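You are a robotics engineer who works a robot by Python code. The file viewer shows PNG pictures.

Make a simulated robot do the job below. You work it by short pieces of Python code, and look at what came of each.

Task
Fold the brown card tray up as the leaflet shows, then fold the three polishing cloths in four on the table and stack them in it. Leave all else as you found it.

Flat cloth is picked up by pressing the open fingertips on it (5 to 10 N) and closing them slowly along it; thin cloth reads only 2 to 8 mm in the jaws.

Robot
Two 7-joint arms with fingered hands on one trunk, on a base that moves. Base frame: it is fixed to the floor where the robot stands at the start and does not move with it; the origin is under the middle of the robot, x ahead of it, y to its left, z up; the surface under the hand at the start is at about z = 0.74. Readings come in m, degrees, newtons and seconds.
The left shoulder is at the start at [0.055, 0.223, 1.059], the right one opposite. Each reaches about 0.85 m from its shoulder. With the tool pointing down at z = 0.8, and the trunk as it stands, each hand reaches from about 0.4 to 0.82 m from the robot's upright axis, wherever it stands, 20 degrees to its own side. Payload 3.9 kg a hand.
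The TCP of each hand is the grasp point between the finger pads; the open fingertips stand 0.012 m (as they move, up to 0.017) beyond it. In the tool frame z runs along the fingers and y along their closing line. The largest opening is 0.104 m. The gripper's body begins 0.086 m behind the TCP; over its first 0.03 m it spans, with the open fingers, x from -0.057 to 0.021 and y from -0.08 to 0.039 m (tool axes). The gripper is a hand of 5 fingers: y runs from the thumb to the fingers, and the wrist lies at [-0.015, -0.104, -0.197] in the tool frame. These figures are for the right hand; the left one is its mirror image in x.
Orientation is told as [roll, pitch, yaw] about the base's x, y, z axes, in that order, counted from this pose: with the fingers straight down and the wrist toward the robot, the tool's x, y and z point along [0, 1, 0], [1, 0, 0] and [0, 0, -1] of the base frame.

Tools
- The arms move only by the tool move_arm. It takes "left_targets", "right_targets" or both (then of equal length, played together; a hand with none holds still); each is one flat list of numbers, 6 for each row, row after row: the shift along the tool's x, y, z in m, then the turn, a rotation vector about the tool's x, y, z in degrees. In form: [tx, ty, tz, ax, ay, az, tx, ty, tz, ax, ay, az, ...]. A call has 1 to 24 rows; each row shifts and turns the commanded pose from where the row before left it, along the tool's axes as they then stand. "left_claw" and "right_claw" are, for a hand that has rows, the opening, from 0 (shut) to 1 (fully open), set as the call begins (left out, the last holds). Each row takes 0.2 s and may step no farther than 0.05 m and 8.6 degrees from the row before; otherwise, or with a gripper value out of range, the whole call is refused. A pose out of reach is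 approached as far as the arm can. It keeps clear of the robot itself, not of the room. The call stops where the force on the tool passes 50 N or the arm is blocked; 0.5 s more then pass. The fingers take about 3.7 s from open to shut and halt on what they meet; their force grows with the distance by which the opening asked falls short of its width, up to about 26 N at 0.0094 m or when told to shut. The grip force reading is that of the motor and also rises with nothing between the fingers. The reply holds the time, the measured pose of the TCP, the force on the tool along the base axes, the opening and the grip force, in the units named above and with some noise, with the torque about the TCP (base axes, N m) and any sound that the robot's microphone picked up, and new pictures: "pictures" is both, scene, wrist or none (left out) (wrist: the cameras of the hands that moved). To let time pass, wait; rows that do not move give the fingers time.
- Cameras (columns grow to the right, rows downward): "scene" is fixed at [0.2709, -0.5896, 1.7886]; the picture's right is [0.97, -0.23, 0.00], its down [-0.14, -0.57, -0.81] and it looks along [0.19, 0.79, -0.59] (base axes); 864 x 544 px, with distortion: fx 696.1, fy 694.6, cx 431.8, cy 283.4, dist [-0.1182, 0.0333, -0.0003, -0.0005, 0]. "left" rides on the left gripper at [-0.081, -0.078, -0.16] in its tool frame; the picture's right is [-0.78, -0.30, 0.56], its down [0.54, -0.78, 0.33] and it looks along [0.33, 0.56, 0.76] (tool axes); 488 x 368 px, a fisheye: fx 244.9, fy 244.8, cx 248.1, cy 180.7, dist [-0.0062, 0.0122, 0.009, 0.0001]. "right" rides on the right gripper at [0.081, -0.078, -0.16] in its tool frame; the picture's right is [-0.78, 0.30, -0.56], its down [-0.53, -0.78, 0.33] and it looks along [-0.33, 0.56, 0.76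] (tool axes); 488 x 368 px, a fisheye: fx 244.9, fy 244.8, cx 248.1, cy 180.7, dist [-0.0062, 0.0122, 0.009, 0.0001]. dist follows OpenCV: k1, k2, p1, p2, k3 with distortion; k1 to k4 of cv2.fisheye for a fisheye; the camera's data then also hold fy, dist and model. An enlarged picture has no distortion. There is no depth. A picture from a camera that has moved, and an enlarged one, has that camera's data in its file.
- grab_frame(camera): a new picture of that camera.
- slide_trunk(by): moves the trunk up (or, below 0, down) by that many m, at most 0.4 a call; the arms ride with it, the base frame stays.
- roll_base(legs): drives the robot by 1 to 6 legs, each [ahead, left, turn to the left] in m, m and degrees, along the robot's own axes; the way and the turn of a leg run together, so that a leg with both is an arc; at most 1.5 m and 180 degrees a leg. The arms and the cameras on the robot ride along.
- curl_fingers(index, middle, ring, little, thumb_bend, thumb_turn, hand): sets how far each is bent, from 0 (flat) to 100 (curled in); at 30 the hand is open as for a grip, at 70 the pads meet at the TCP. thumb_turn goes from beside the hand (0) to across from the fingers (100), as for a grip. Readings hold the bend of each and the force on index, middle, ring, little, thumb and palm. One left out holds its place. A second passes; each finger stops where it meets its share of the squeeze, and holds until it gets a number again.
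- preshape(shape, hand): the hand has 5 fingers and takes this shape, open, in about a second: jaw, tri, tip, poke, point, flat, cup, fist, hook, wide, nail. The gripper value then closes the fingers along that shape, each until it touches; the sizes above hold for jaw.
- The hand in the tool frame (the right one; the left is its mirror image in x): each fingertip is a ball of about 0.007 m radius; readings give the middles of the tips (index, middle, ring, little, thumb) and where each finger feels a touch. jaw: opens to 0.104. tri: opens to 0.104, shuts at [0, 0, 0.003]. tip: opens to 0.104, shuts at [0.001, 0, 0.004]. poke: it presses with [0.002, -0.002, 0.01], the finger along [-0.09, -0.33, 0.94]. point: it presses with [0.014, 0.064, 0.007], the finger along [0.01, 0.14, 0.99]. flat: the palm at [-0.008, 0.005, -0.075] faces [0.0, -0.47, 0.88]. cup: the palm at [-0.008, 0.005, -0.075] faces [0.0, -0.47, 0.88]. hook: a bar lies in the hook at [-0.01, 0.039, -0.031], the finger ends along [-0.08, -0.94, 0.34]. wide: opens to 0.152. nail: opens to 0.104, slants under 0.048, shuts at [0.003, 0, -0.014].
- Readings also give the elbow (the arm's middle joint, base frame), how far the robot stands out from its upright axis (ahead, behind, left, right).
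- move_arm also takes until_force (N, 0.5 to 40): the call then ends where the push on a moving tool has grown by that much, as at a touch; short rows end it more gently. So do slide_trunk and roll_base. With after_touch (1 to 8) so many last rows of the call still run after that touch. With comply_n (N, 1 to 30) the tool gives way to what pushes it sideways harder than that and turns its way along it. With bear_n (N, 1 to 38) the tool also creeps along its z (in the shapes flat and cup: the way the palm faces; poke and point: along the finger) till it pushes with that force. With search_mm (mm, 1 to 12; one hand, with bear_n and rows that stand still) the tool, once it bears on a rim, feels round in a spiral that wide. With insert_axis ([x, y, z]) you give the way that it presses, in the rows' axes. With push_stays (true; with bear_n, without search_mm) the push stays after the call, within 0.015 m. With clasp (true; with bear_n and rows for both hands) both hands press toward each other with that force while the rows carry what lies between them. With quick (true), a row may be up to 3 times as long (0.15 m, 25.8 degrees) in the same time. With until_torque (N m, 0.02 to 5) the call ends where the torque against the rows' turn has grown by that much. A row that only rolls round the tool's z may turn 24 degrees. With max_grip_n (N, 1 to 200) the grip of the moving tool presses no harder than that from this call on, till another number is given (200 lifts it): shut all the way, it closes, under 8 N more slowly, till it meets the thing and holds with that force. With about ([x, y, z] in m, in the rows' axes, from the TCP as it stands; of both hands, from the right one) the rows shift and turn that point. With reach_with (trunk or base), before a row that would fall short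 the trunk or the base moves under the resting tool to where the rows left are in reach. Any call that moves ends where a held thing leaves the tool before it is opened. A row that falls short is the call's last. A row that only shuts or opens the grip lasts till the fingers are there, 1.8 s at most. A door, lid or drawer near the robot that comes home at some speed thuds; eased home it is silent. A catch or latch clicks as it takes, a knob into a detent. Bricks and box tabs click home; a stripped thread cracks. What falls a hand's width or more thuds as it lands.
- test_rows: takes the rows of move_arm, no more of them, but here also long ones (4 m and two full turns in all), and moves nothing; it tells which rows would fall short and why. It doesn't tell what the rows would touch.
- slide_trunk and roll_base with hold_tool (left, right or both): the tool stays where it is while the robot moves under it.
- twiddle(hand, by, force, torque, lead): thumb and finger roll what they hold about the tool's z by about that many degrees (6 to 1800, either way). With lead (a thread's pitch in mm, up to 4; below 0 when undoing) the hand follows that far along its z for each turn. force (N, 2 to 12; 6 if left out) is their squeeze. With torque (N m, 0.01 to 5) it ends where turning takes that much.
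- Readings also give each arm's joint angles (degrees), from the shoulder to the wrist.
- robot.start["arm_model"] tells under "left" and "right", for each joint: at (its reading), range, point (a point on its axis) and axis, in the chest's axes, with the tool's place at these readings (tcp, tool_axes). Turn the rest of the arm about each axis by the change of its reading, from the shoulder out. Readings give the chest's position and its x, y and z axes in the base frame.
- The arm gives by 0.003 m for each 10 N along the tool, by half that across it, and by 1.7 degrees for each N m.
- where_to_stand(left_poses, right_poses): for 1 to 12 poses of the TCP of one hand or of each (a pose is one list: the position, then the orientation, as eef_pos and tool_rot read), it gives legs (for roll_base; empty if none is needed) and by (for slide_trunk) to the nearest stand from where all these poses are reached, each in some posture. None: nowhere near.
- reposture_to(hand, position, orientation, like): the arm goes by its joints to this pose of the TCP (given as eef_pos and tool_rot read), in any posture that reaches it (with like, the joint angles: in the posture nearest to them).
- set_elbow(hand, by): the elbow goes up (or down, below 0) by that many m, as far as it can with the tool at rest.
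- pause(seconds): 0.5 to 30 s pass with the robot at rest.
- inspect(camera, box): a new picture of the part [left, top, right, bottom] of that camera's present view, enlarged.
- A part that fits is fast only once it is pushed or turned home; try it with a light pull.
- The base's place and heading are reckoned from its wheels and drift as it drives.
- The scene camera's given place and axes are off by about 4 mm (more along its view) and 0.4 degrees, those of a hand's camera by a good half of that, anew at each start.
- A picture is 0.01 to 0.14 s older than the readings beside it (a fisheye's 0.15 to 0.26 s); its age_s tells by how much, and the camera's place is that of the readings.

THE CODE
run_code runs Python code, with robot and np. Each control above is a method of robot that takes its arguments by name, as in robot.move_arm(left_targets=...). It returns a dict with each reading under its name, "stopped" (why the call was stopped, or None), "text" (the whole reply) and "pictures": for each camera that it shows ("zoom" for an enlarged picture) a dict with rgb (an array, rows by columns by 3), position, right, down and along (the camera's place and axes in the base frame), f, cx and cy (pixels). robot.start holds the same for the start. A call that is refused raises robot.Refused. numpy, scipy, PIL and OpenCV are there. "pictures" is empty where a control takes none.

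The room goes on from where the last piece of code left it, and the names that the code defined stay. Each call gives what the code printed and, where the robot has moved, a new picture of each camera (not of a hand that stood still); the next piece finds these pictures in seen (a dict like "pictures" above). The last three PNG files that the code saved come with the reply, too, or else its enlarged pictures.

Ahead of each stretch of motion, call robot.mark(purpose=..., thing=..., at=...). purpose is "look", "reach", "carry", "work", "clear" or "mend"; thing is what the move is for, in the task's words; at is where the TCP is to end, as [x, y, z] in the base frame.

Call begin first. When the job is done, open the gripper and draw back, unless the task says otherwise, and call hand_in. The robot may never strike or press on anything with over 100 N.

Request:
begin()

```text
The code runs in /workdir/runs/start0.
time: 0.0
left_eef_pos: [0.3318, 0.5055, 0.914]
left_tool_rot: [-0.1, 0.0, 0.0]
left_force: [0.0, 0.0, 0.0]
left_torque: [0.0, 0.0, 0.0]
left_finger_gap: 0.1036
left_gripper_force: 0.2
left_shape: jaw
left_bend: [30.0, 30.0, 30.0, 30.0, 30.0, 97.0]
left_finger forces: [0.0, 0.0, 0.0, 0.0, 0.0, 0.0]
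left_fingertips: [[-0.0054, 0.0578, 0.0029], [0.0109, 0.0588, 0.004], [0.0273, 0.0597, -0.0002], [0.0439, 0.0571, -0.0193], [0.0002, -0.0593, 0.0021]]
left_joint angles: [-21.3, 60.1, 65.4, 121.0, 78.0, -91.7, 3.3]
left_elbow: [-0.012, 0.516, 0.927]
right_eef_pos: [0.4289, 0.081, 0.8889]
right_tool_rot: [-0.1, 0.0, 0.0]
right_force: [0.0, 0.0, 0.0]
right_torque: [0.0, 0.0, 0.0]
right_finger_gap: 0.1036
right_gripper_force: 0.1
right_shape: jaw
right_bend: [30.0, 30.0, 30.0, 30.0, 30.0, 97.0]
right_finger forces: [0.0, 0.0, 0.0, 0.0, 0.0, 0.0]
right_fingertips: [[0.0054, 0.0581, 0.0033], [-0.0104, 0.0586, 0.0037], [-0.0282, 0.0596, -0.0003], [-0.0434, 0.0573, -0.0194], [-0.0001, -0.0594, 0.0019]]
right_joint angles: [104.5, 5.4, -89.5, 110.1, -120.5, 98.0, -77.6]
right_elbow: [0.381, -0.234, 1.09]
trunk travel left (down, up): [-0.182, 0.209]
robot x, y, heading: [0.0027, -0.0011, 0.1]
stands out: [0.5, 0.42, 0.58, 0.29]
chest position: [0.016, 0.0026, 1.0642]
chest axes: [[0.9876, -0.0004, -0.1569], [0.0, 1.0, -0.0024], [0.1569, 0.0024, 0.9876]]
at 0 s; pictures: scene, right, left
```

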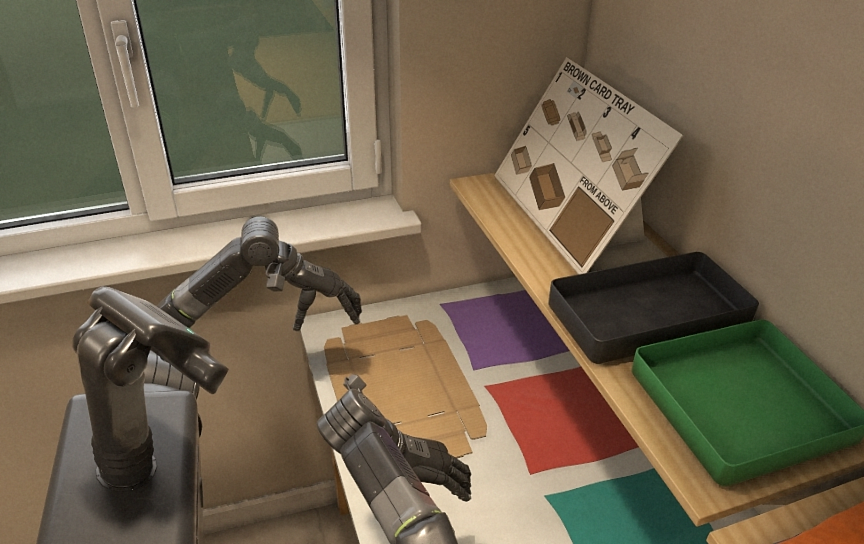

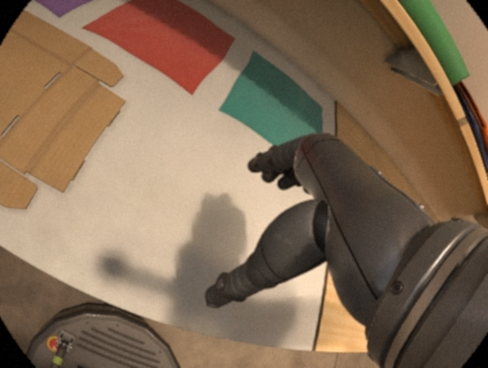

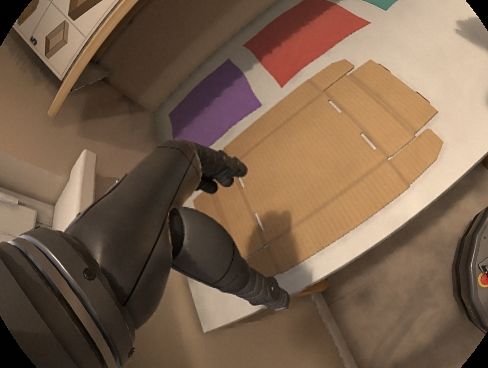

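```python
from PIL import Image
import cv2
print(robot.start.keys())
def sv(p,name):
    Image.fromarray(p['rgb']).save(name)
r=robot.inspect(camera='scene',box=[490,50,690,280]); print(r['text'], r['pictures'].keys())
z=r['pictures']['zoom']; print(z['rgb'].shape,{k:v for k,v in z.items() if k!='rgb'})
sv(z,'a.png')
r=robot.inspect(camera='scene',box=[300,290,510,480]); sv(r['pictures']['zoom'],'b.png')
print({k:v for k,v in robot.start['pictures']['left'].items() if k!='rgb'})
print(robot.start['arm_model'])
```

```text
dict_keys(['stopped', 'text', 'time', 'left_eef_pos', 'left_tool_rot', 'left_force', 'left_torque', 'left_finger_gap', 'left_gripper_force', 'left_shape', 'left_bend', 'left_finger forces', 'left_fingertips', 'left_joint angles', 'left_elbow', 'right_eef_pos', 'right_tool_rot', 'right_force', 'right_torque', 'right_finger_gap', 'right_gripper_force', 'right_shape', 'right_bend', 'right_finger forces', 'right_fingertips', 'right_joint angles', 'right_elbow', 'trunk travel left (down, up)', 'robot x, y, heading', 'stands out', 'chest position', 'chest axes', 'pictures', 'arm_model'])
2.29 times; it has an f, cx and cy of its own dict_keys(['zoom'])
(544, 864, 3) {'position': array([ 0.2709, -0.5896,  1.7886]), 'right': array([ 0.9722, -0.2341,  0.    ]), 'down': array([-0.1379, -0.5727, -0.8081]), 'along': array([ 0.1892,  0.7856, -0.5891]), 'f': 1594.2, 'cx': 60.5, 'cy': 551.7, 'age_s': 0.131}
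{'position': array([0.2547, 0.4252, 1.0737]), 'right': array([-0.296 , -0.7763, -0.5565]), 'down': array([-0.7769,  0.5346, -0.3326]), 'along': array([ 0.5557,  0.334 , -0.7614]), 'f': 244.9, 'cx': 248.1, 'cy': 180.7, 'fy': 244.8, 'dist': array([-0.0062,  0.0122,  0.009 ,  0.0001]), 'model': 'fisheye', 'age_s': 0.209}
{'left': {'at': [-21.3, 60.09, 65.35, 121.01, 78.03, -91.69, 3.27], 'range': [[-66.0, 170.0], [-23.0, 147.0], [-147.0, 147.0], [2.0, 144.0], [-164.0, 164.0], [-115.0, 115.0], [-172.0, 172.0]], 'point': [[0.0392, 0.151, 0.0009], [0.0391, 0.2205, 0.0011], [0.0213, 0.3058, -0.0444], [-0.0067, 0.5138, -0.1388], [0.0621, 0.5276, -0.0692], [0.2001, 0.5153, 0.0827], [0.2397, 0.5155, 0.0446]], 'axis': [[0.0004, -1.0, -0.0024], [0.9319, 0.0012, -0.3627], [0.1812, -0.8679, 0.4625], [0.716, -0.206, -0.667], [-0.6712, 0.0597, -0.7389], [-0.0395, -0.9982, -0.0448], [-0.7201, -0.0027, 0.6939]], 'slides': [False, False, False, False, False, False, False], 'tcp': [0.3343, 0.501, -0.0957], 'tool_axes': [[-0.0001, 1.0, 0.0038], [0.9875, -0.0005, 0.1575], [0.1575, 0.0038, -0.9875]]}, 'right': {'at': [104.47, 5.38, -89.49, 110.1, -120.54, 98.02, -77.55], 'range': [[-66.0, 170.0], [-23.0, 147.0], [-147.0, 147.0], [2.0, 144.0], [-164.0, 164.0], [-115.0, 115.0], [-172.0, 172.0]], 'point': [[0.0393, -0.1561, 0.0002], [0.0393, -0.2256, 0.0], [0.134, -0.2349, 0.0245], [0.3568, -0.2365, 0.0823], [0.3515, -0.1378, 0.0821], [0.3004, 0.061, 0.0711], [0.34, 0.0612, 0.0329]], 'axis': [[0.0004, -1.0, -0.0024], [0.2505, 0.0024, -0.9681], [0.9639, -0.0939, 0.2492], [-0.2513, -0.0113, 0.9678], [-0.2485, 0.9672, -0.0532], [-0.678, -0.213, -0.7035], [0.7197, 0.0025, -0.6943]], 'slides': [False, False, False, False, False, False, False], 'tcp': [0.4345, 0.0767, -0.1072], 'tool_axes': [[0.0, 1.0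, 0.0036], [0.9876, -0.0006, 0.1569], [0.1569, 0.0036, -0.9876]]}}
at 0 s; pictures: a.png, b.png
```

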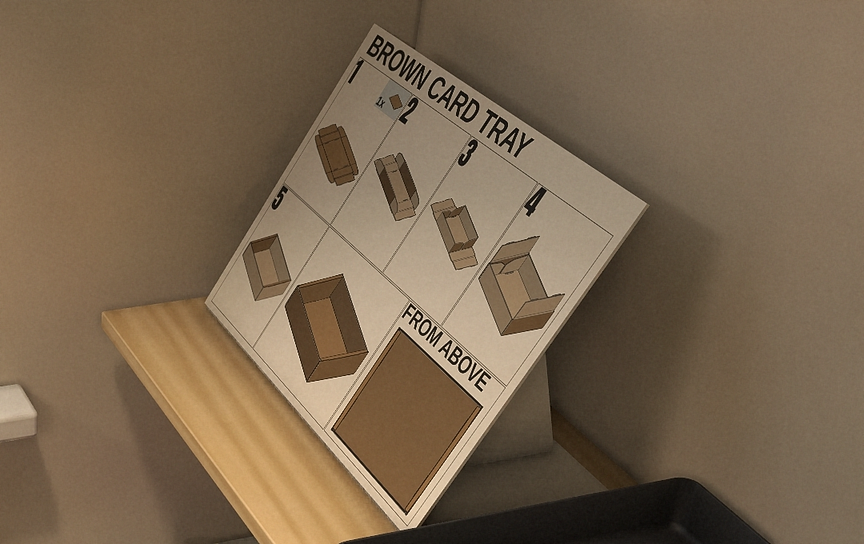

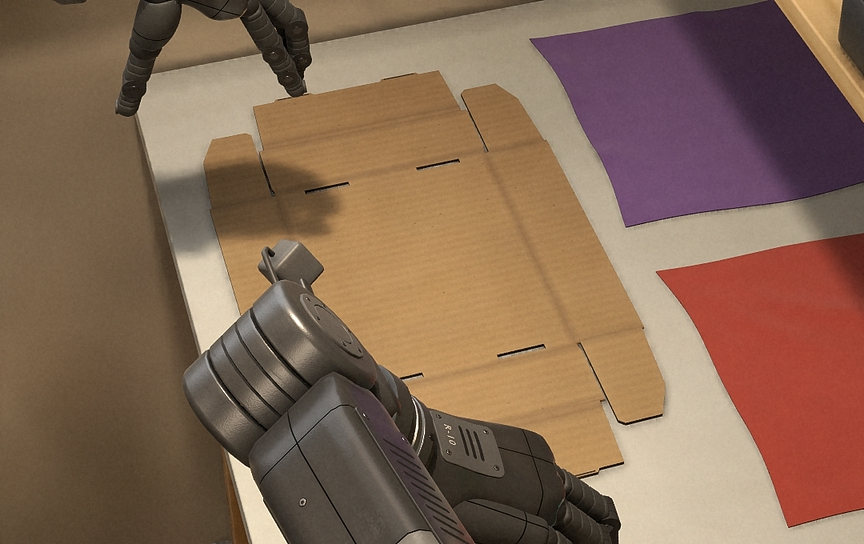

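```python
ims=[]
for box in [[530,85,610,145],[580,120,660,200],[500,135,580,215]]:
    r=robot.inspect(camera='scene',box=box); ims.append(r['pictures']['zoom']['rgb']); print(r['text'])
for i,im in enumerate(ims): Image.fromarray(im).save(f'l{i}.png')
```

```text
8.68 times; it has an f, cx and cy of its own
6.58 times; it has an f, cx and cy of its own
6.67 times; it has an f, cx and cy of its own
at 0 s; pictures: l0.png, l1.png, l2.png
```

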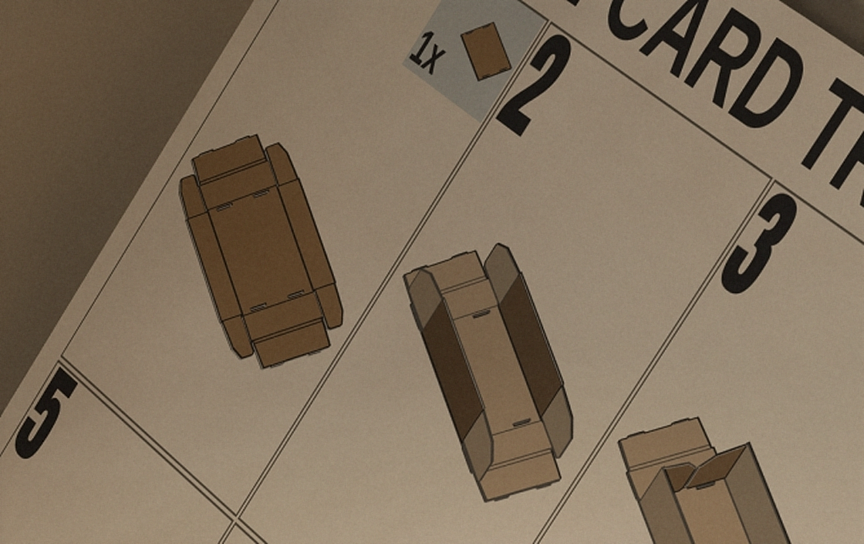

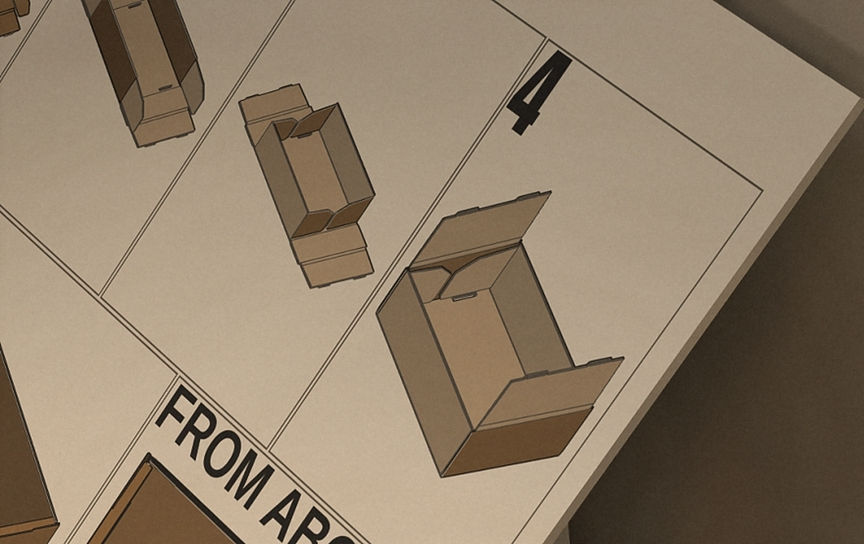

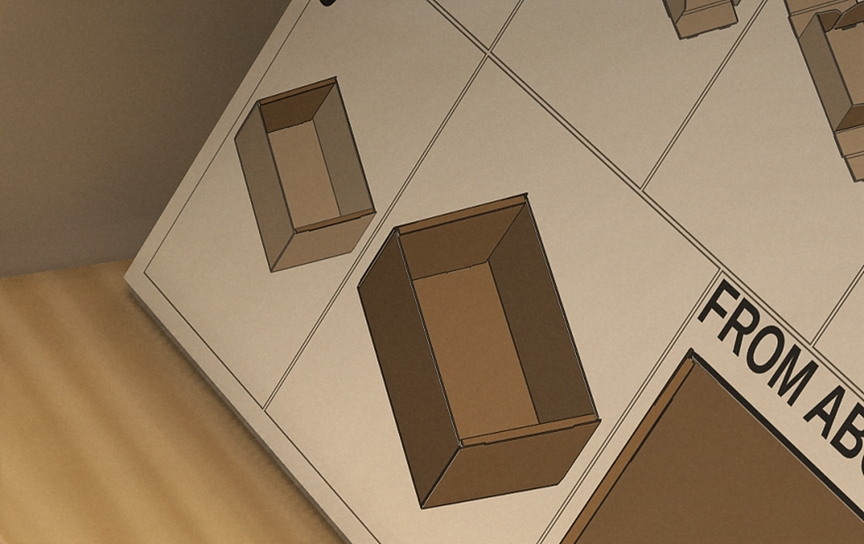

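```python
from PIL import Image, ImageDraw
import cv2
from scipy.spatial.transform import Rotation as Rot
np.set_printoptions(precision=4,suppress=True,linewidth=150)
def proj(p,P):
    P=np.asarray(P,float); sh=P.shape[:-1]; P=P.reshape(-1,3)-np.array(p['position'])
    x=P@np.array(p['right']); y=P@np.array(p['down']); z=P@np.array(p['along'])
    fy=p.get('fy',p['f'])
    if p.get('model')=='fisheye':
        r=np.hypot(x,y); th=np.arctan2(r,z); k=p['dist']
        td=th*(1+k[0]*th**2+k[1]*th**4+k[2]*th**6+k[3]*th**8)
        s=td/np.maximum(r,1e-9); u=x*s; v=y*s
        bad=th>1.5
    else:
        u=x/z; v=y/z; bad=z<=0
        if 'dist' in p and p['dist'] is not None:
            k1,k2,p1,p2,k3=p['dist']; r2=u*u+v*v; bad=bad|(r2>1.5)
            f=1+k1*r2+k2*r2**2+k3*r2**3
            u,v=u*f+2*p1*u*v+p2*(r2+2*u*u), v*f+p1*(r2+2*v*v)+2*p2*u*v
    U=p['f']*u+p['cx']; V=fy*v+p['cy']
    U[bad]=-1e4;V[bad]=-1e4
    return np.stack([U,V],-1).reshape(sh+(2,))
def ray(p,uv):
    fy=p.get('fy',p['f'])
    K=np.array([[p['f'],0,p['cx']],[0,fy,p['cy']],[0,0,1.]])
    pt=np.array(uv,float).reshape(1,1,2)
    if p.get('model')=='fisheye':
        u=(uv[0]-p['cx'])/p['f']; v=(uv[1]-p['cy'])/fy; td=np.hypot(u,v); th=td;k=p['dist']
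        for _ in range(30): th=td/(1+k[0]*th**2+k[1]*th**4+k[2]*th**6+k[3]*th**8)
        d=np.array([np.sin(th)*u/max(td,1e-9),np.sin(th)*v/max(td,1e-9),np.cos(th)])
    else:
        D=np.array(p['dist'],float) if 'dist' in p else np.zeros(5)
        q=cv2.undistortPoints(pt,K,D).ravel(); d=np.array([q[0],q[1],1])
    d=d[0]*np.array(p['right'])+d[1]*np.array(p['down'])+d[2]*np.array(p['along'])
    return np.array(p['position']),d/np.linalg.norm(d)
def onz(p,uv,z=0.74):
    o,d=ray(p,uv); return o+d*(z-o[2])/d[2]
def tri(*obs):
    A=np.zeros((3,3));b=np.zeros(3);L=[]
    for p,uv in obs:
        o,d=ray(p,uv);M=np.eye(3)-np.outer(d,d);A+=M;b+=M@o;L.append((o,M))
    X=np.linalg.solve(A,b); return X,[np.linalg.norm(M@(X-o)) for o,M in L]
def top(p,xr,yr,z=0.74,res=0.001,grid=0.05):
    # picture: up=+x, left=+y
    xs=np.arange(xr[1],xr[0],-res); ys=np.arange(yr[1],yr[0],-res)
    X,Y=np.meshgrid(xs,ys,indexing='ij')
    uv=proj(p,np.stack([X,Y,np.full_like(X,z)],-1)).astype(np.float32)
    im=cv2.remap(p['rgb'],uv[...,0],uv[...,1],cv2.INTER_CUBIC)
    im=Image.fromarray(im); d=ImageDraw.Draw(im,'RGBA')
    if grid:
        for x in np.arange(np.ceil(xr[0]/grid)*grid,xr[1],grid):
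            r=(xr[1]-x)/res; d.line([(0,r),(im.width,r)],fill=(0,255,255,70)); d.text((2,r),f'{x:.2f}',fill=(255,255,0,255))
        for y in np.arange(np.ceil(yr[0]/grid)*grid,yr[1],grid):
            c=(yr[1]-y)/res; d.line([(c,0),(c,im.height)],fill=(0,255,255,70)); d.text((c+2,2),f'{y:.2f}',fill=(255,255,0,255))
    return im
P0=robot.start['pictures']
print({k:v for k,v in P0['scene'].items() if k!='rgb'})
top(P0['scene'],(0.2,1.1),(-0.4,0.9),res=0.00125).save('a.png')
top(P0['left'],(0.2,1.1),(-0.4,0.9),res=0.00125).save('b.png')
top(P0['right'],(0.2,1.1),(-0.4,0.9),res=0.00125).save('c.png')
```

```text
{'position': array([ 0.2709, -0.5896,  1.7886]), 'right': array([ 0.9722, -0.2341,  0.    ]), 'down': array([-0.1379, -0.5727, -0.8081]), 'along': array([ 0.1892,  0.7856, -0.5891]), 'f': 696.1, 'cx': 431.8, 'cy': 283.4, 'fy': 694.6, 'dist': array([-0.1182,  0.0333, -0.0003, -0.0005,  0.    ]), 'model': 'radial', 'age_s': 0.131}
at 0 s; pictures: a.png, b.png, c.png
```

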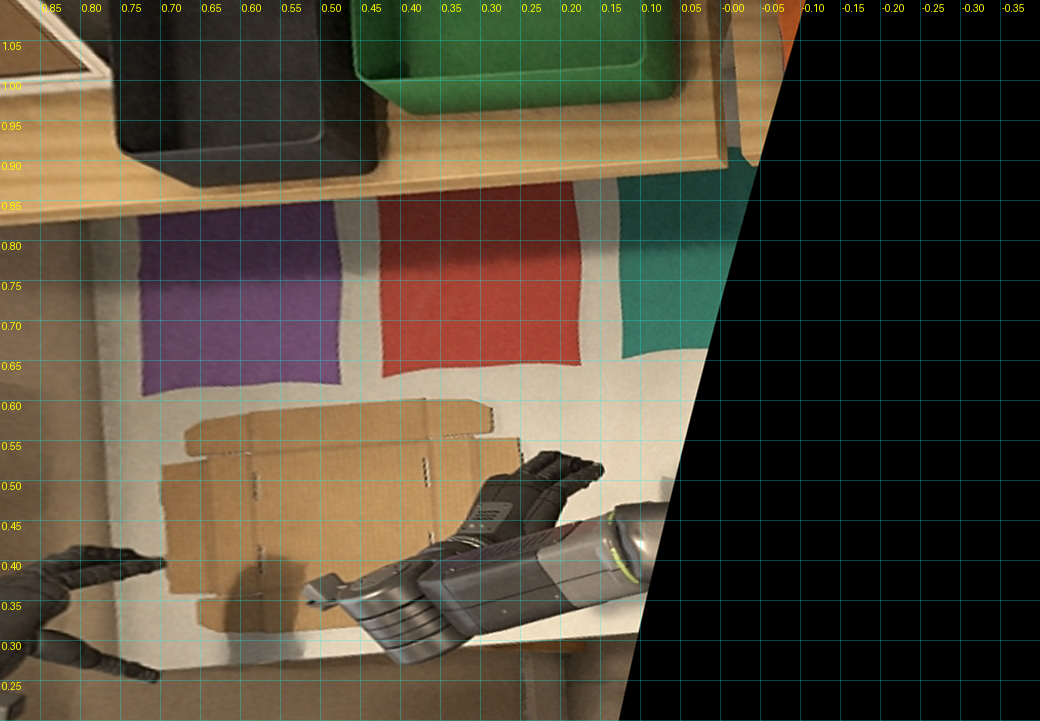

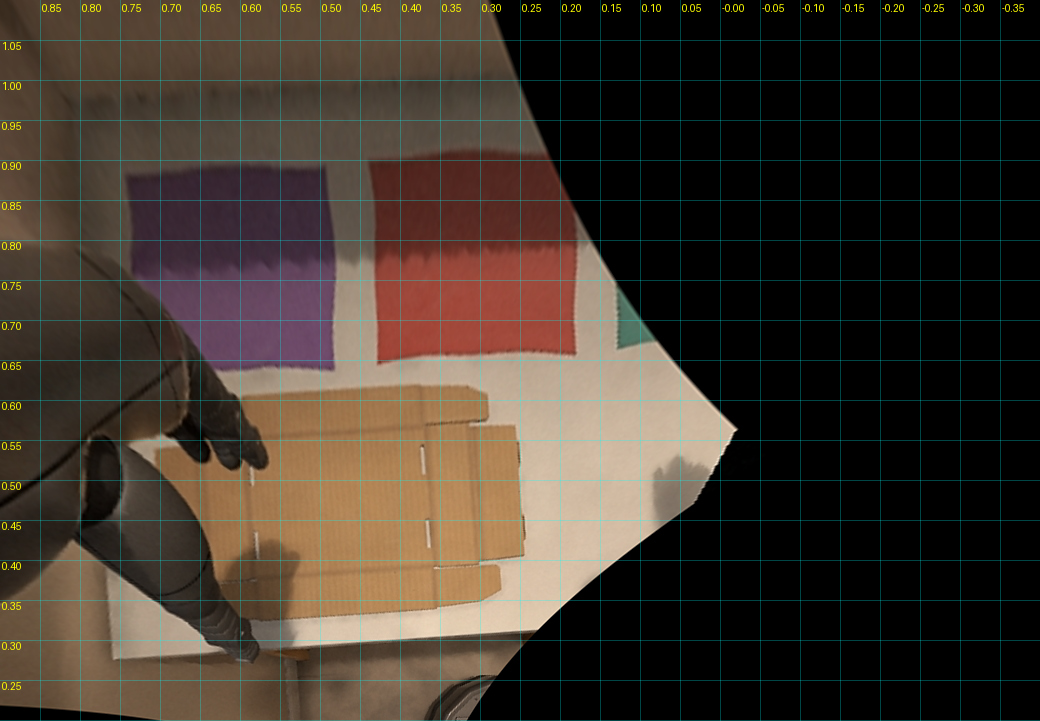

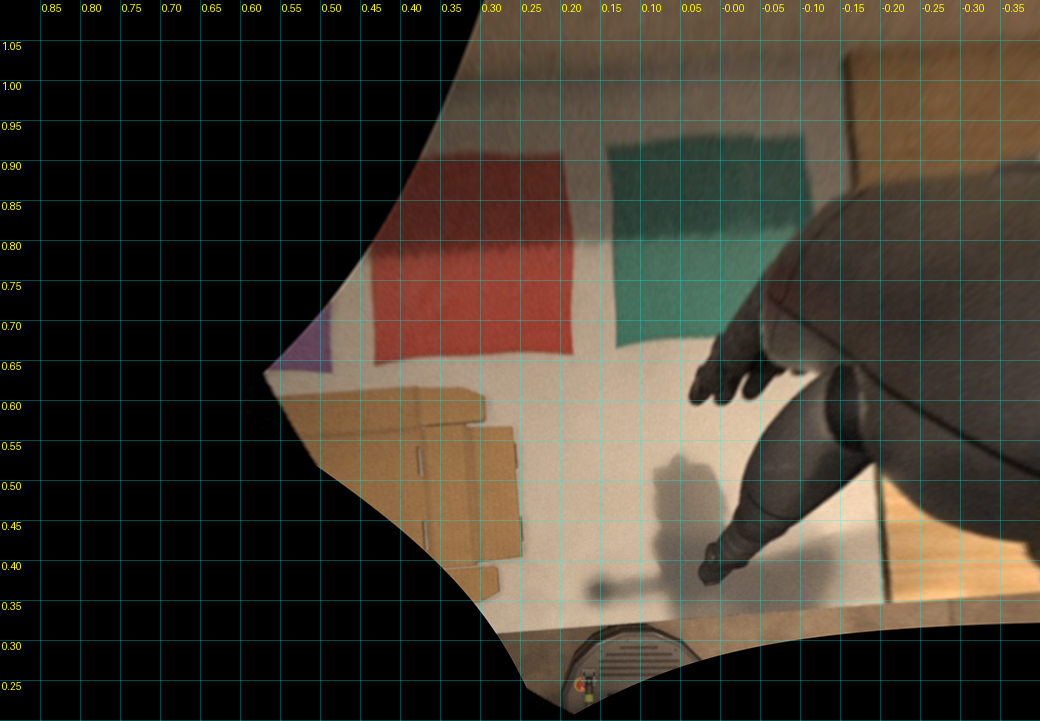

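```python
def zoom(cam,box):
    r=robot.inspect(camera=cam,box=box); return r['pictures']['zoom']
zl=zoom('left',[190,40,460,290]); sv(zl,'a.png')
zs=zoom('scene',[300,290,510,480])
top(zl,(0.28,0.66),(0.2,0.75),res=0.0005,z=0.743).save('b.png')
top(zs,(0.28,0.66),(0.2,0.75),res=0.0005,z=0.743).save('c.png')
print(zl['rgb'].shape)
```

```text
(488, 488, 3)
at 0 s; pictures: a.png, b.png, c.png
```

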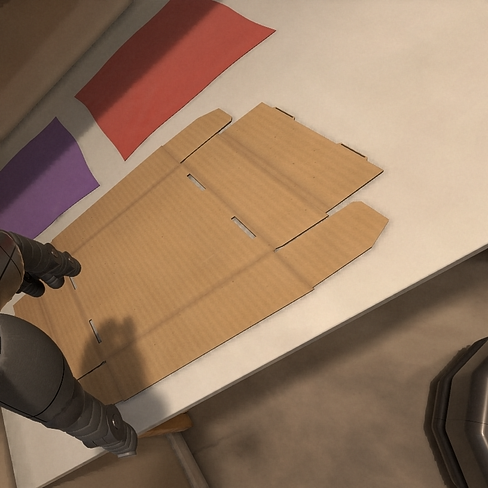

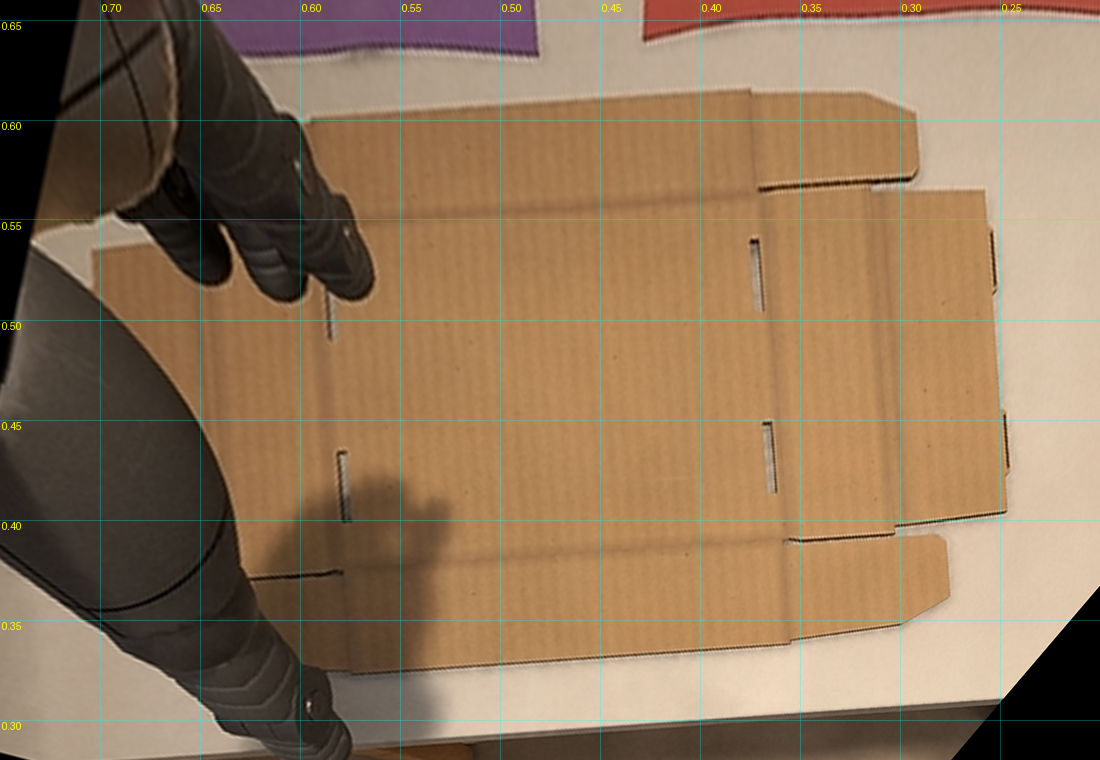

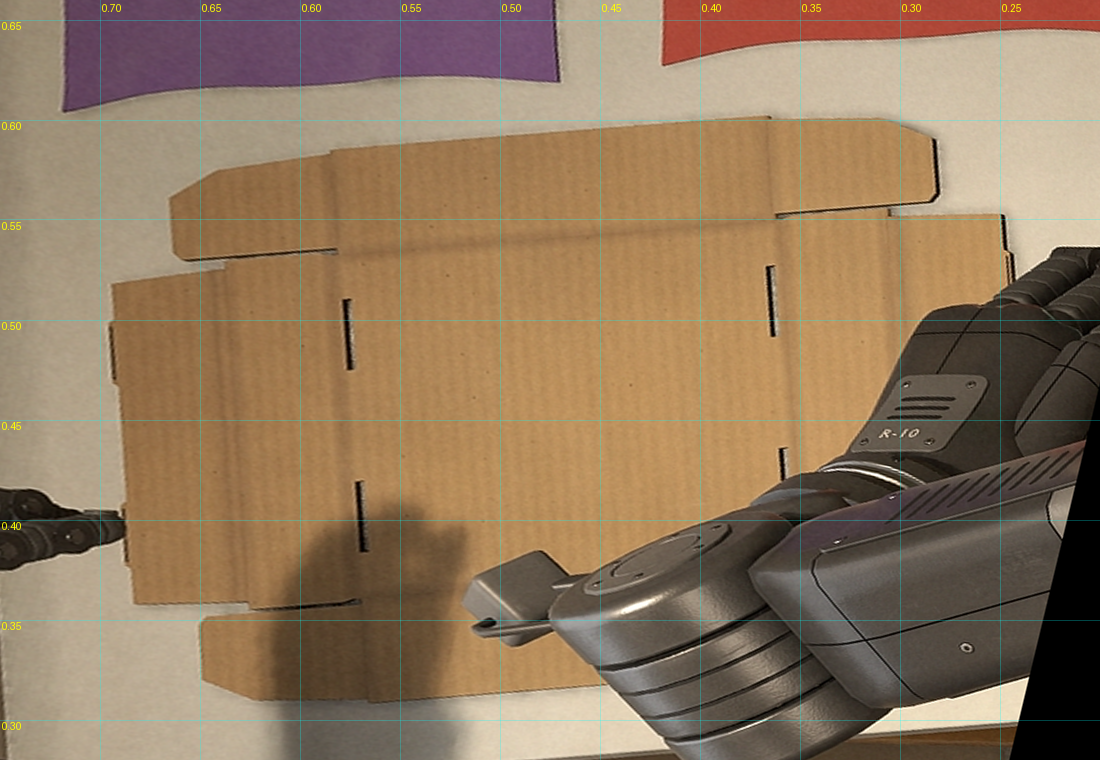

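```python
z1=zoom('scene',[440,395,500,445]); sv(z1,'a.png')
z2=zoom('scene',[318,310,378,360]); sv(z2,'b.png')
z3=zoom('left',[380,90,460,190]); sv(z3,'c.png')
print(tri((P0['scene'],(450,180)),(P0['left'],(50,115))))
```

```text
(array([0.6367, 0.7513, 1.0604]), [np.float64(0.0018200591224692016), np.float64(0.0018200591224691665)])
at 0 s; pictures: a.png, b.png, c.png
```

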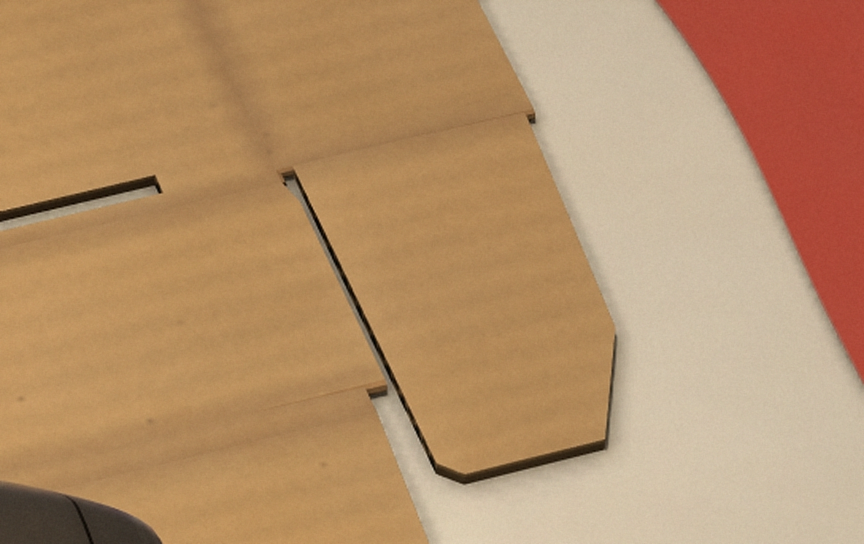

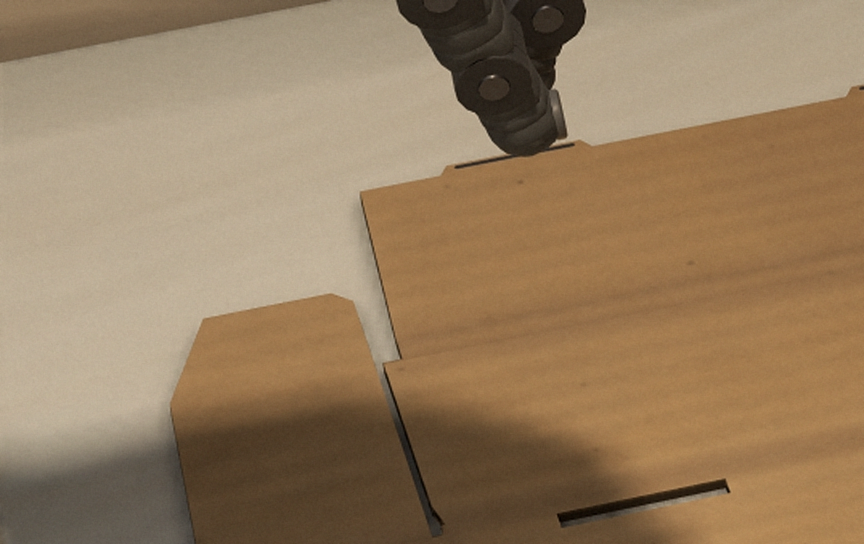

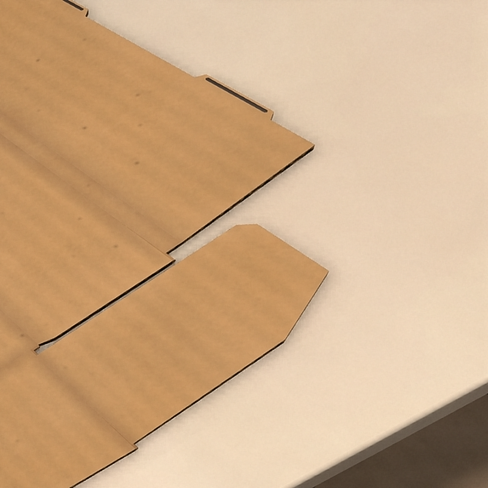

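```python
zl2=zoom('left',[310,50,450,190]); zr2=zoom('right',[0,20,140,215])
print(zr2['rgb'].shape)
a=top(zl2,(0.32,0.63),(0.23,0.42),res=0.0004,z=0.743,grid=0.02); b=top(zr2,(0.32,0.63),(0.23,0.42),res=0.0004,z=0.743,grid=0.02)
W=Image.new('RGB',(a.width*2,a.height)); W.paste(a,(0,0)); W.paste(b,(a.width,0)); W.save('a.png')
A=np.array(top(zl2,(0.32,0.63),(0.23,0.42),res=0.0003,z=0.743,grid=0).convert('L')).astype(float)
B=np.array(top(zr2,(0.32,0.63),(0.23,0.42),res=0.0003,z=0.743,grid=0).convert('L')).astype(float)
Image.fromarray(np.clip(np.stack([A,B,B],-1),0,255).astype(np.uint8)).save('b.png')
sv(zr2,'c.png')
```

```text
(488, 488, 3)
at 0 s; pictures: a.png, b.png, c.png
```

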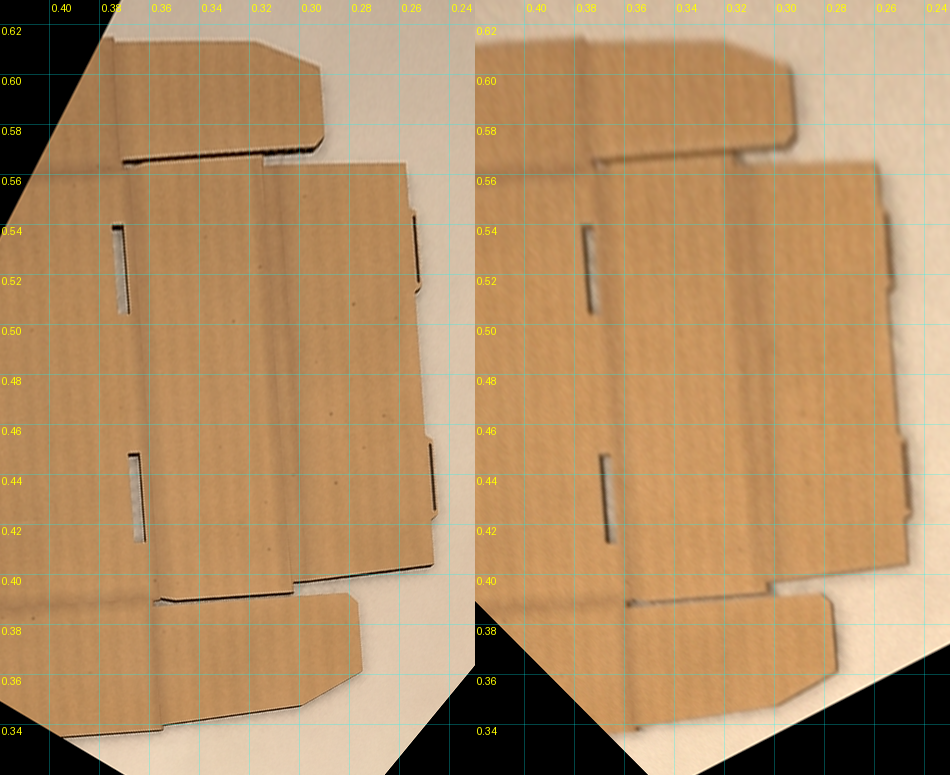

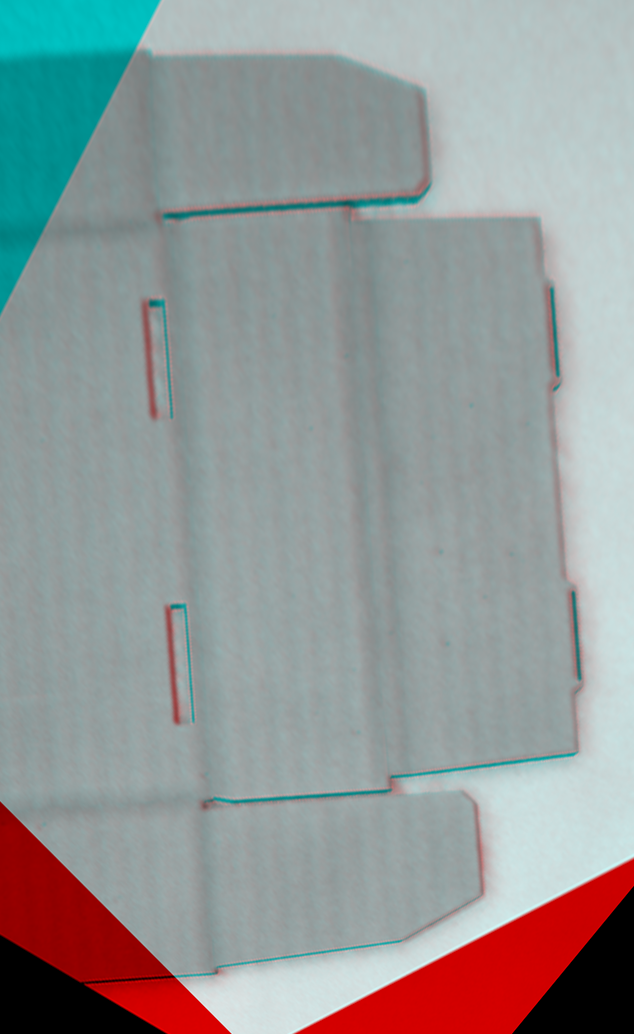

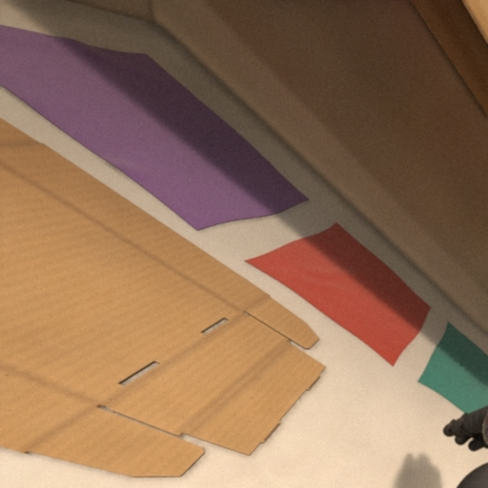

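```python
zA=zoom('left',[0,0,180,260]); sv(zA,'a.png')
zB=zoom('right',[300,0,488,230]); sv(zB,'b.png')
zC=zoom('scene',[280,270,380,340]); sv(zC,'c.png')
print('sill',tri((P0['scene'],(419,222)),(P0['left'],(88,151))))
for uv in [(450,180),(697,518),(705,522)]:
    print(uv,onz(P0['scene'],uv,1.06))
```

```text
sill (array([0.5577, 0.7177, 0.9796]), [np.float64(0.003501576907874431), np.float64(0.003501576907874464)])
(450, 180) [0.6368 0.7555 1.06  ]
(697, 518) [ 0.7089 -0.1763  1.06  ]
(705, 522) [ 0.7156 -0.1843  1.06  ]
at 0 s; pictures: a.png, b.png, c.png
```

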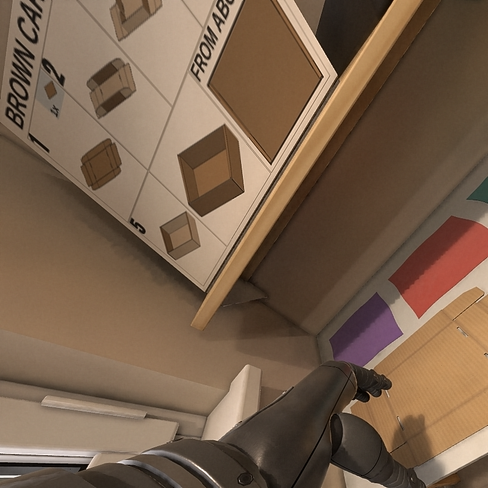

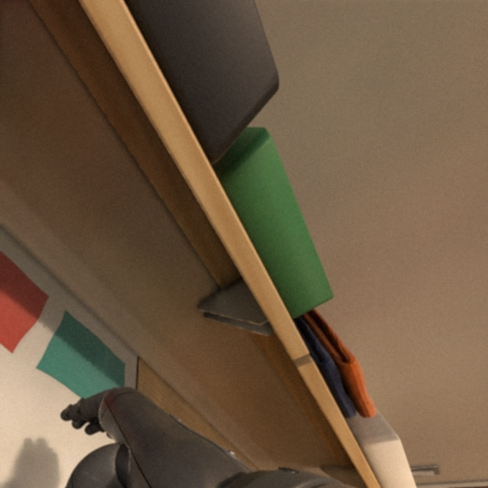

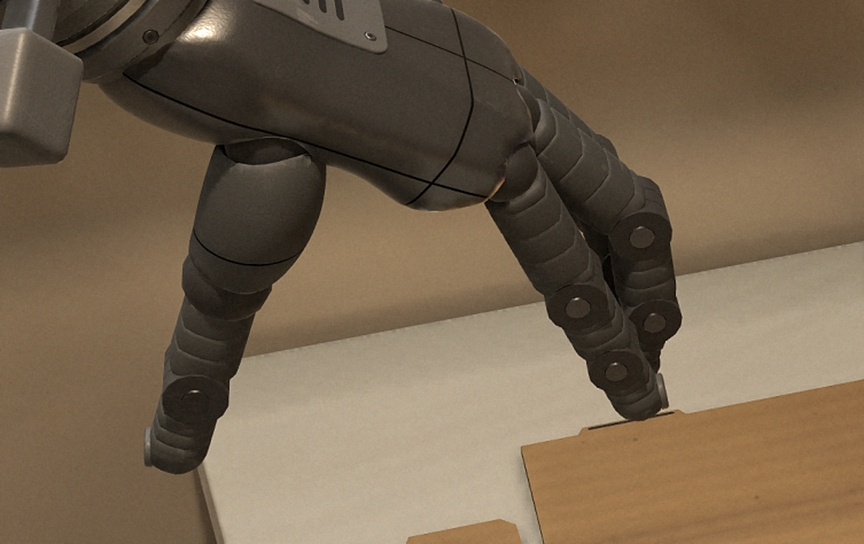

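```python
from scipy.optimize import least_squares
R0=np.array([[0,1,0],[1,0,0],[0,0,-1.]]).T
def RR(rpy): return Rot.from_euler('xyz',rpy,degrees=True).as_matrix()@R0
def rpy(R): return Rot.from_matrix(R@R0.T).as_euler('xyz',degrees=True)
def Rax(a,deg): 
    a=np.array(a,float); return Rot.from_rotvec(a/np.linalg.norm(a)*np.radians(deg)).as_matrix()
AM=robot.start['arm_model']
def fk(h,q,full=False):
    m=AM[h]; R=np.eye(3); t=np.zeros(3); pts=[]
    for i in range(7):
        p=np.array(m['point'][i]); a=np.array(m['axis'][i]); pts.append(R@p+t)
        Ri=Rax(a,q[i]-m['at'][i]); t=R@(p-Ri@p)+t; R=R@Ri
    P=R@np.array(m['tcp'])+t; Rt=R@np.array(m['tool_axes']).T
    return (P,Rt,pts) if full else (P,Rt)
S=robot.start
def chest(S): return np.array(S['chest position']),np.array(S['chest axes']).T
cp,cR=chest(S)
for h in ['left','right']:
    P,Rt,pts=fk(h,S[h+'_joint angles'],True); print(cp+cR@P,rpy(cR@Rt),[cp+cR@p for p in pts])
# closed-ish IK family: sample the elbow by random starts
def ik(h,P,R,cp,cR,q0,w=1e-4):
    m=AM[h]; lo,hi=np.array(m['range']).T
    Pl=cR.T@(P-cp); Rl=cR.T@R
    def f(q):
        p,r=fk(h,q); return np.r_[(p-Pl),0.2*Rot.from_matrix(r@Rl.T).as_rotvec(),w*np.radians(q-q0)]
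    s=least_squares(f,np.clip(q0,lo+3,hi-3),bounds=(lo+2,hi-2),x_scale=30)
    return s.x,np.linalg.norm(s.fun[:6])
for h,P,r in [('right',[0.36,0.14,0.76],[0,0,4]),('right',[0.60,0.14,0.76],[0,0,4]),('right',[0.48,-0.02,0.76],[0,0,94]),('left',[0.48,0.26,0.76],[0,0,-56]),('left',[0.46,0.43,0.76],[0,0,-86])]:
    q,e=ik(h,np.array(P),RR(r),cp,cR,np.array(S[h+'_joint angles']),w=1e-3)
    print(h,P,r,q.round(),round(e,4),cp+cR@fk(h,q,True)[2][3])
print(robot.where_to_stand(left_poses=[[0.48,0.26,0.76,0,0,-56],[0.46,0.43,0.76,0,0,-86],[0.468,0.5,0.76,0,0,-56]],right_poses=[[0.36,0.14,0.76,0,0,4],[0.60,0.14,0.76,0,0,4],[0.48,-0.02,0.76,0,0,94]]))
```

```text
[0.3312 0.5035 0.9163] [ 0.0993 -0.0679  0.0381] [array([0.0549, 0.1536, 1.0586]), array([0.0548, 0.2231, 1.0586]), array([0.0301, 0.3083, 1.0163]), array([-0.0124,  0.5161,  0.927 ]), array([0.0664, 0.5301, 0.985 ]), array([0.2265, 0.5181, 1.1135]), array([0.2596, 0.5182, 1.0697])]
[0.4283 0.0787 0.89  ] [ 0.0339  0.0139 -0.0037] [array([ 0.0548, -0.1535,  1.0586]), array([ 0.0548, -0.223 ,  1.0586]), array([ 0.1522, -0.2323,  1.068 ]), array([ 0.3813, -0.234 ,  1.0902]), array([ 0.376 , -0.1353,  1.0906]), array([0.3239, 0.0636, 1.0872]), array([0.357 , 0.0636, 1.0433])]
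right [0.36, 0.14, 0.76] [0, 0, 4] [  92.   -8. -104.  107. -135.   95.  -66.] 0.0 [ 0.3729 -0.1567  1.0126]
right [0.6, 0.14, 0.76] [0, 0, 4] [  91.   -9.  -99.   59. -129.   67. -104.] 0.0 [ 0.3722 -0.1527  1.0136]
right [0.48, -0.02, 0.76] [0, 0, 94] [ 120.   17. -145.   96. -162.  -20. -111.] 0.0322 [ 0.3559 -0.3092  1.1566]
left [0.48, 0.26, 0.76] [0, 0, -56] [ 30.  32.  -2. 105.  62. -94. -36.] 0.0 [0.174  0.398  0.8077]
left [0.46, 0.43, 0.76] [0, 0, -86] [  39.   43.    4.   74.   76. -113.  -85.] 0.0 [0.1921 0.4495 0.8647]
{'stopped': None, 'text': 'legs: [[0.075, 0.075, 0.0]]\nby: 0.0', 'legs': [[0.075, 0.075, 0.0]], 'by': 0.0, 'pictures': {}}
at 0 s; pictures: scene
```

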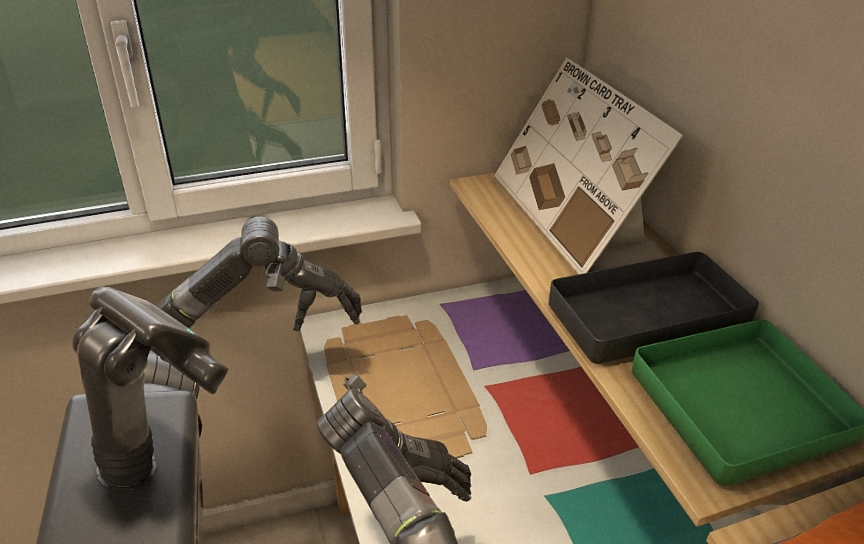

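```python
def fastfk_setup(h):
    m=AM[h]; return np.array(m['point']),np.array(m['axis'])/np.linalg.norm(m['axis'],axis=1)[:,None],np.array(m['at']),np.array(m['tcp']),np.array(m['tool_axes']).T
FS={h:fastfk_setup(h) for h in AM}
def rod(a,t):
    K=np.array([[0,-a[2],a[1]],[a[2],0,-a[0]],[-a[1],a[0],0]]); return np.eye(3)+np.sin(t)*K+(1-np.cos(t))*K@K
def fkJ(h,q):
    pt,ax,at,tcp,ta=FS[h]; R=np.eye(3); t=np.zeros(3); Ps=[];As=[]
    for i in range(7):
        Ps.append(R@pt[i]+t); As.append(R@ax[i])
        Ri=rod(ax[i],np.radians(q[i]-at[i])); t=R@(pt[i]-Ri@pt[i])+t; R=R@Ri
    P=R@tcp+t; Ps=np.array(Ps);As=np.array(As)
    J=np.r_[np.cross(As,P-Ps).T,As.T]
    return P,R@ta,J,Ps
def ik2(h,P,R,cp,cR,q0,it=60):
    lo,hi=np.array(AM[h]['range']).T; q=np.array(q0,float)
    Pl=cR.T@(P-cp); Rl=cR.T@R
    for k in range(it):
        p,r,J,Ps=fkJ(h,q); e=np.r_[Pl-p,0.2*Rot.from_matrix(Rl@r.T).as_rotvec()]
        if np.linalg.norm(e)<2e-4: break
        J=J.copy();J[3:]*=0.2
        dq=J.T@np.linalg.solve(J@J.T+1e-4*np.eye(6),e); dq*=min(1,0.4/np.abs(dq).max())
        q=np.clip(q+np.degrees(dq),lo+1,hi-1)
    return q,np.linalg.norm(e),cp+Ps@cR.T
rng=np.random.default_rng(0)
def family(h,P,R,cp,cR,n=40):
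    lo,hi=np.array(AM[h]['range']).T; out=[]
    for k in range(n):
        q,e,Ps=ik2(h,np.array(P),R,cp,cR,rng.uniform(lo,hi)*0.8)
        if e<1e-3: out.append((q,Ps[3],min((q-lo).min(),(hi-q).min())))
    return out
for h,P,r in [('right',[0.36,0.10,0.76],[0,0,4]),('right',[0.48,-0.05,0.76],[0,0,94]),('right',[0.48,0.10,0.76],[0,0,94]),('left',[0.48,0.22,0.76],[0,0,-56]),('left',[0.46,0.39,0.76],[0,0,-86])]:
    F=family(h,P,RR(r),cp,cR); print(h,P,r)
    F=[f for f in F if (f[0][5]>0)==(h=='right')]
    F.sort(key=lambda f:f[1][2])
    for f in F[::max(1,len(F)//7)]: print('   ',f[0].round(),f[1].round(2),round(f[2]))
```

```text
right [0.36, 0.1, 0.76] [0, 0, 4]
    [  32.  -10.  -61.  114.  163.  113. -130.] [ 0.19 -0.15  0.77] 1
    [  32.  -10.  -61.  114.  163.  113. -130.] [ 0.19 -0.15  0.77] 1
    [  73.    1.  -91.  114. -151.  108.  -81.] [ 0.35 -0.21  0.92] 7
    [  94.   -2. -106.  114. -135.   94.  -63.] [ 0.38 -0.19  1.02] 21
right [0.48, -0.05, 0.76] [0, 0, 94]
    [  42.   -3.   -9.   93. -136.  114.  118.] [ 0.25 -0.2   0.8 ] 1
    [ 61.  28. -53.  93. -97.  79. 136.] [ 0.3  -0.36  0.89] 36
    [ 62.  29. -55.  93. -97.  78. 136.] [ 0.3  -0.37  0.89] 36
    [ 66.  31. -60.  93. -93.  74. 136.] [ 0.3  -0.38  0.91] 36
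    [ 71.  33. -68.  93. -88.  68. 136.] [ 0.31 -0.39  0.93] 36
    [ 81.  35. -83.  93. -80.  59. 135.] [ 0.32 -0.4   0.98] 37
    [ 84.  35. -87.  93. -77.  57. 135.] [ 0.32 -0.4   0.99] 37
    [ 102.   33. -113.   93.  -57.   41.  126.] [ 0.34 -0.38  1.07] 34
right [0.48, 0.1, 0.76] [0, 0, 94]
    [  45.  -22.  -14.   80. -153.  105.  120.] [ 0.25 -0.1   0.82] 1
    [  55.   -3.  -40.   80. -124.   89.  138.] [ 0.3  -0.2   0.84] 20
    [  67.    8.  -61.   80. -106.   74.  145.] [ 0.34 -0.25  0.89] 27
    [ 87.  13. -90.  80. -82.  52. 147.] [ 0.37 -0.27  0.99] 25
    [ 92.  12. -99.  80. -74.  47. 145.] [ 0.38 -0.27  1.02] 27
    [ 118.   -3. -141.   80.    1.   26.  100.] [ 0.37 -0.19  1.15] 6
left [0.48, 0.22, 0.76] [0, 0, -56]
    [  33.    3.   14.  108.   35. -114.  -51.] [0.21 0.25 0.77] 1
    [  31.   22.   -0.  108.   53. -100.  -36.] [0.19 0.34 0.78] 15
    [ 31.  28.  -5. 108.  58. -95. -32.] [0.18 0.37 0.8 ] 20
    [ 35.  41. -18. 108.  67. -82. -25.] [0.18 0.43 0.84] 33
    [ 44.  53. -36. 108.  75. -68. -20.] [0.19 0.48 0.9 ] 36
    [ 52.  58. -49. 108.  79. -60. -18.] [0.19 0.49 0.93] 36
    [ 79.  64. -83. 108.  88. -46. -16.] [0.21 0.51 1.01] 36
    [-64. 122.  49. 108. 104. -26. -20.] [0.24 0.49 1.1 ] 2
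    [ 120.   56. -138.  108.  108.  -22.  -22.] [0.24 0.49 1.12] 9
    [-57. 126.  38. 108. 113. -20. -25.] [0.25 0.48 1.13] 9
    [ -45.  142.   15.  108. -163.  -10.  -98.] [0.28 0.42 1.2 ] 1
    [ -45.  142.   15.  108. -162.  -10.  -99.] [0.28 0.42 1.2 ] 2
    [ -45.  142.   15.  108. -161.  -10. -100.] [0.28 0.42 1.2 ] 3
left [0.46, 0.39, 0.76] [0, 0, -86]
    [  37.   41.    4.   81.   77. -112.  -79.] [0.19 0.44 0.85] 3
    [ 44.  61. -28.  81. 102. -89. -79.] [0.17 0.51 0.93] 26
    [ 45.  62. -29.  81. 102. -89. -79.] [0.17 0.51 0.94] 26
    [ 51.  65. -41.  81. 108. -84. -80.] [0.17 0.52 0.96] 31
    [  93.   -5.  100.   81.  -74. -114. -161.] [0.38 0.21 1.02] 1
    [ 102.   70. -113.   81.  134.  -66.  -91.] [0.18 0.53 1.06] 30
at 0 s; pictures: none, as the robot has not moved
```

```python
zS=zoom('scene',[370,160,490,250]); sv(zS,'a.png')
zL=zoom('left',[30,90,130,210]); sv(zL,'b.png')
sv(zs,'c.png')
```

```text
at 0 s; pictures: a.png, b.png, c.png
```

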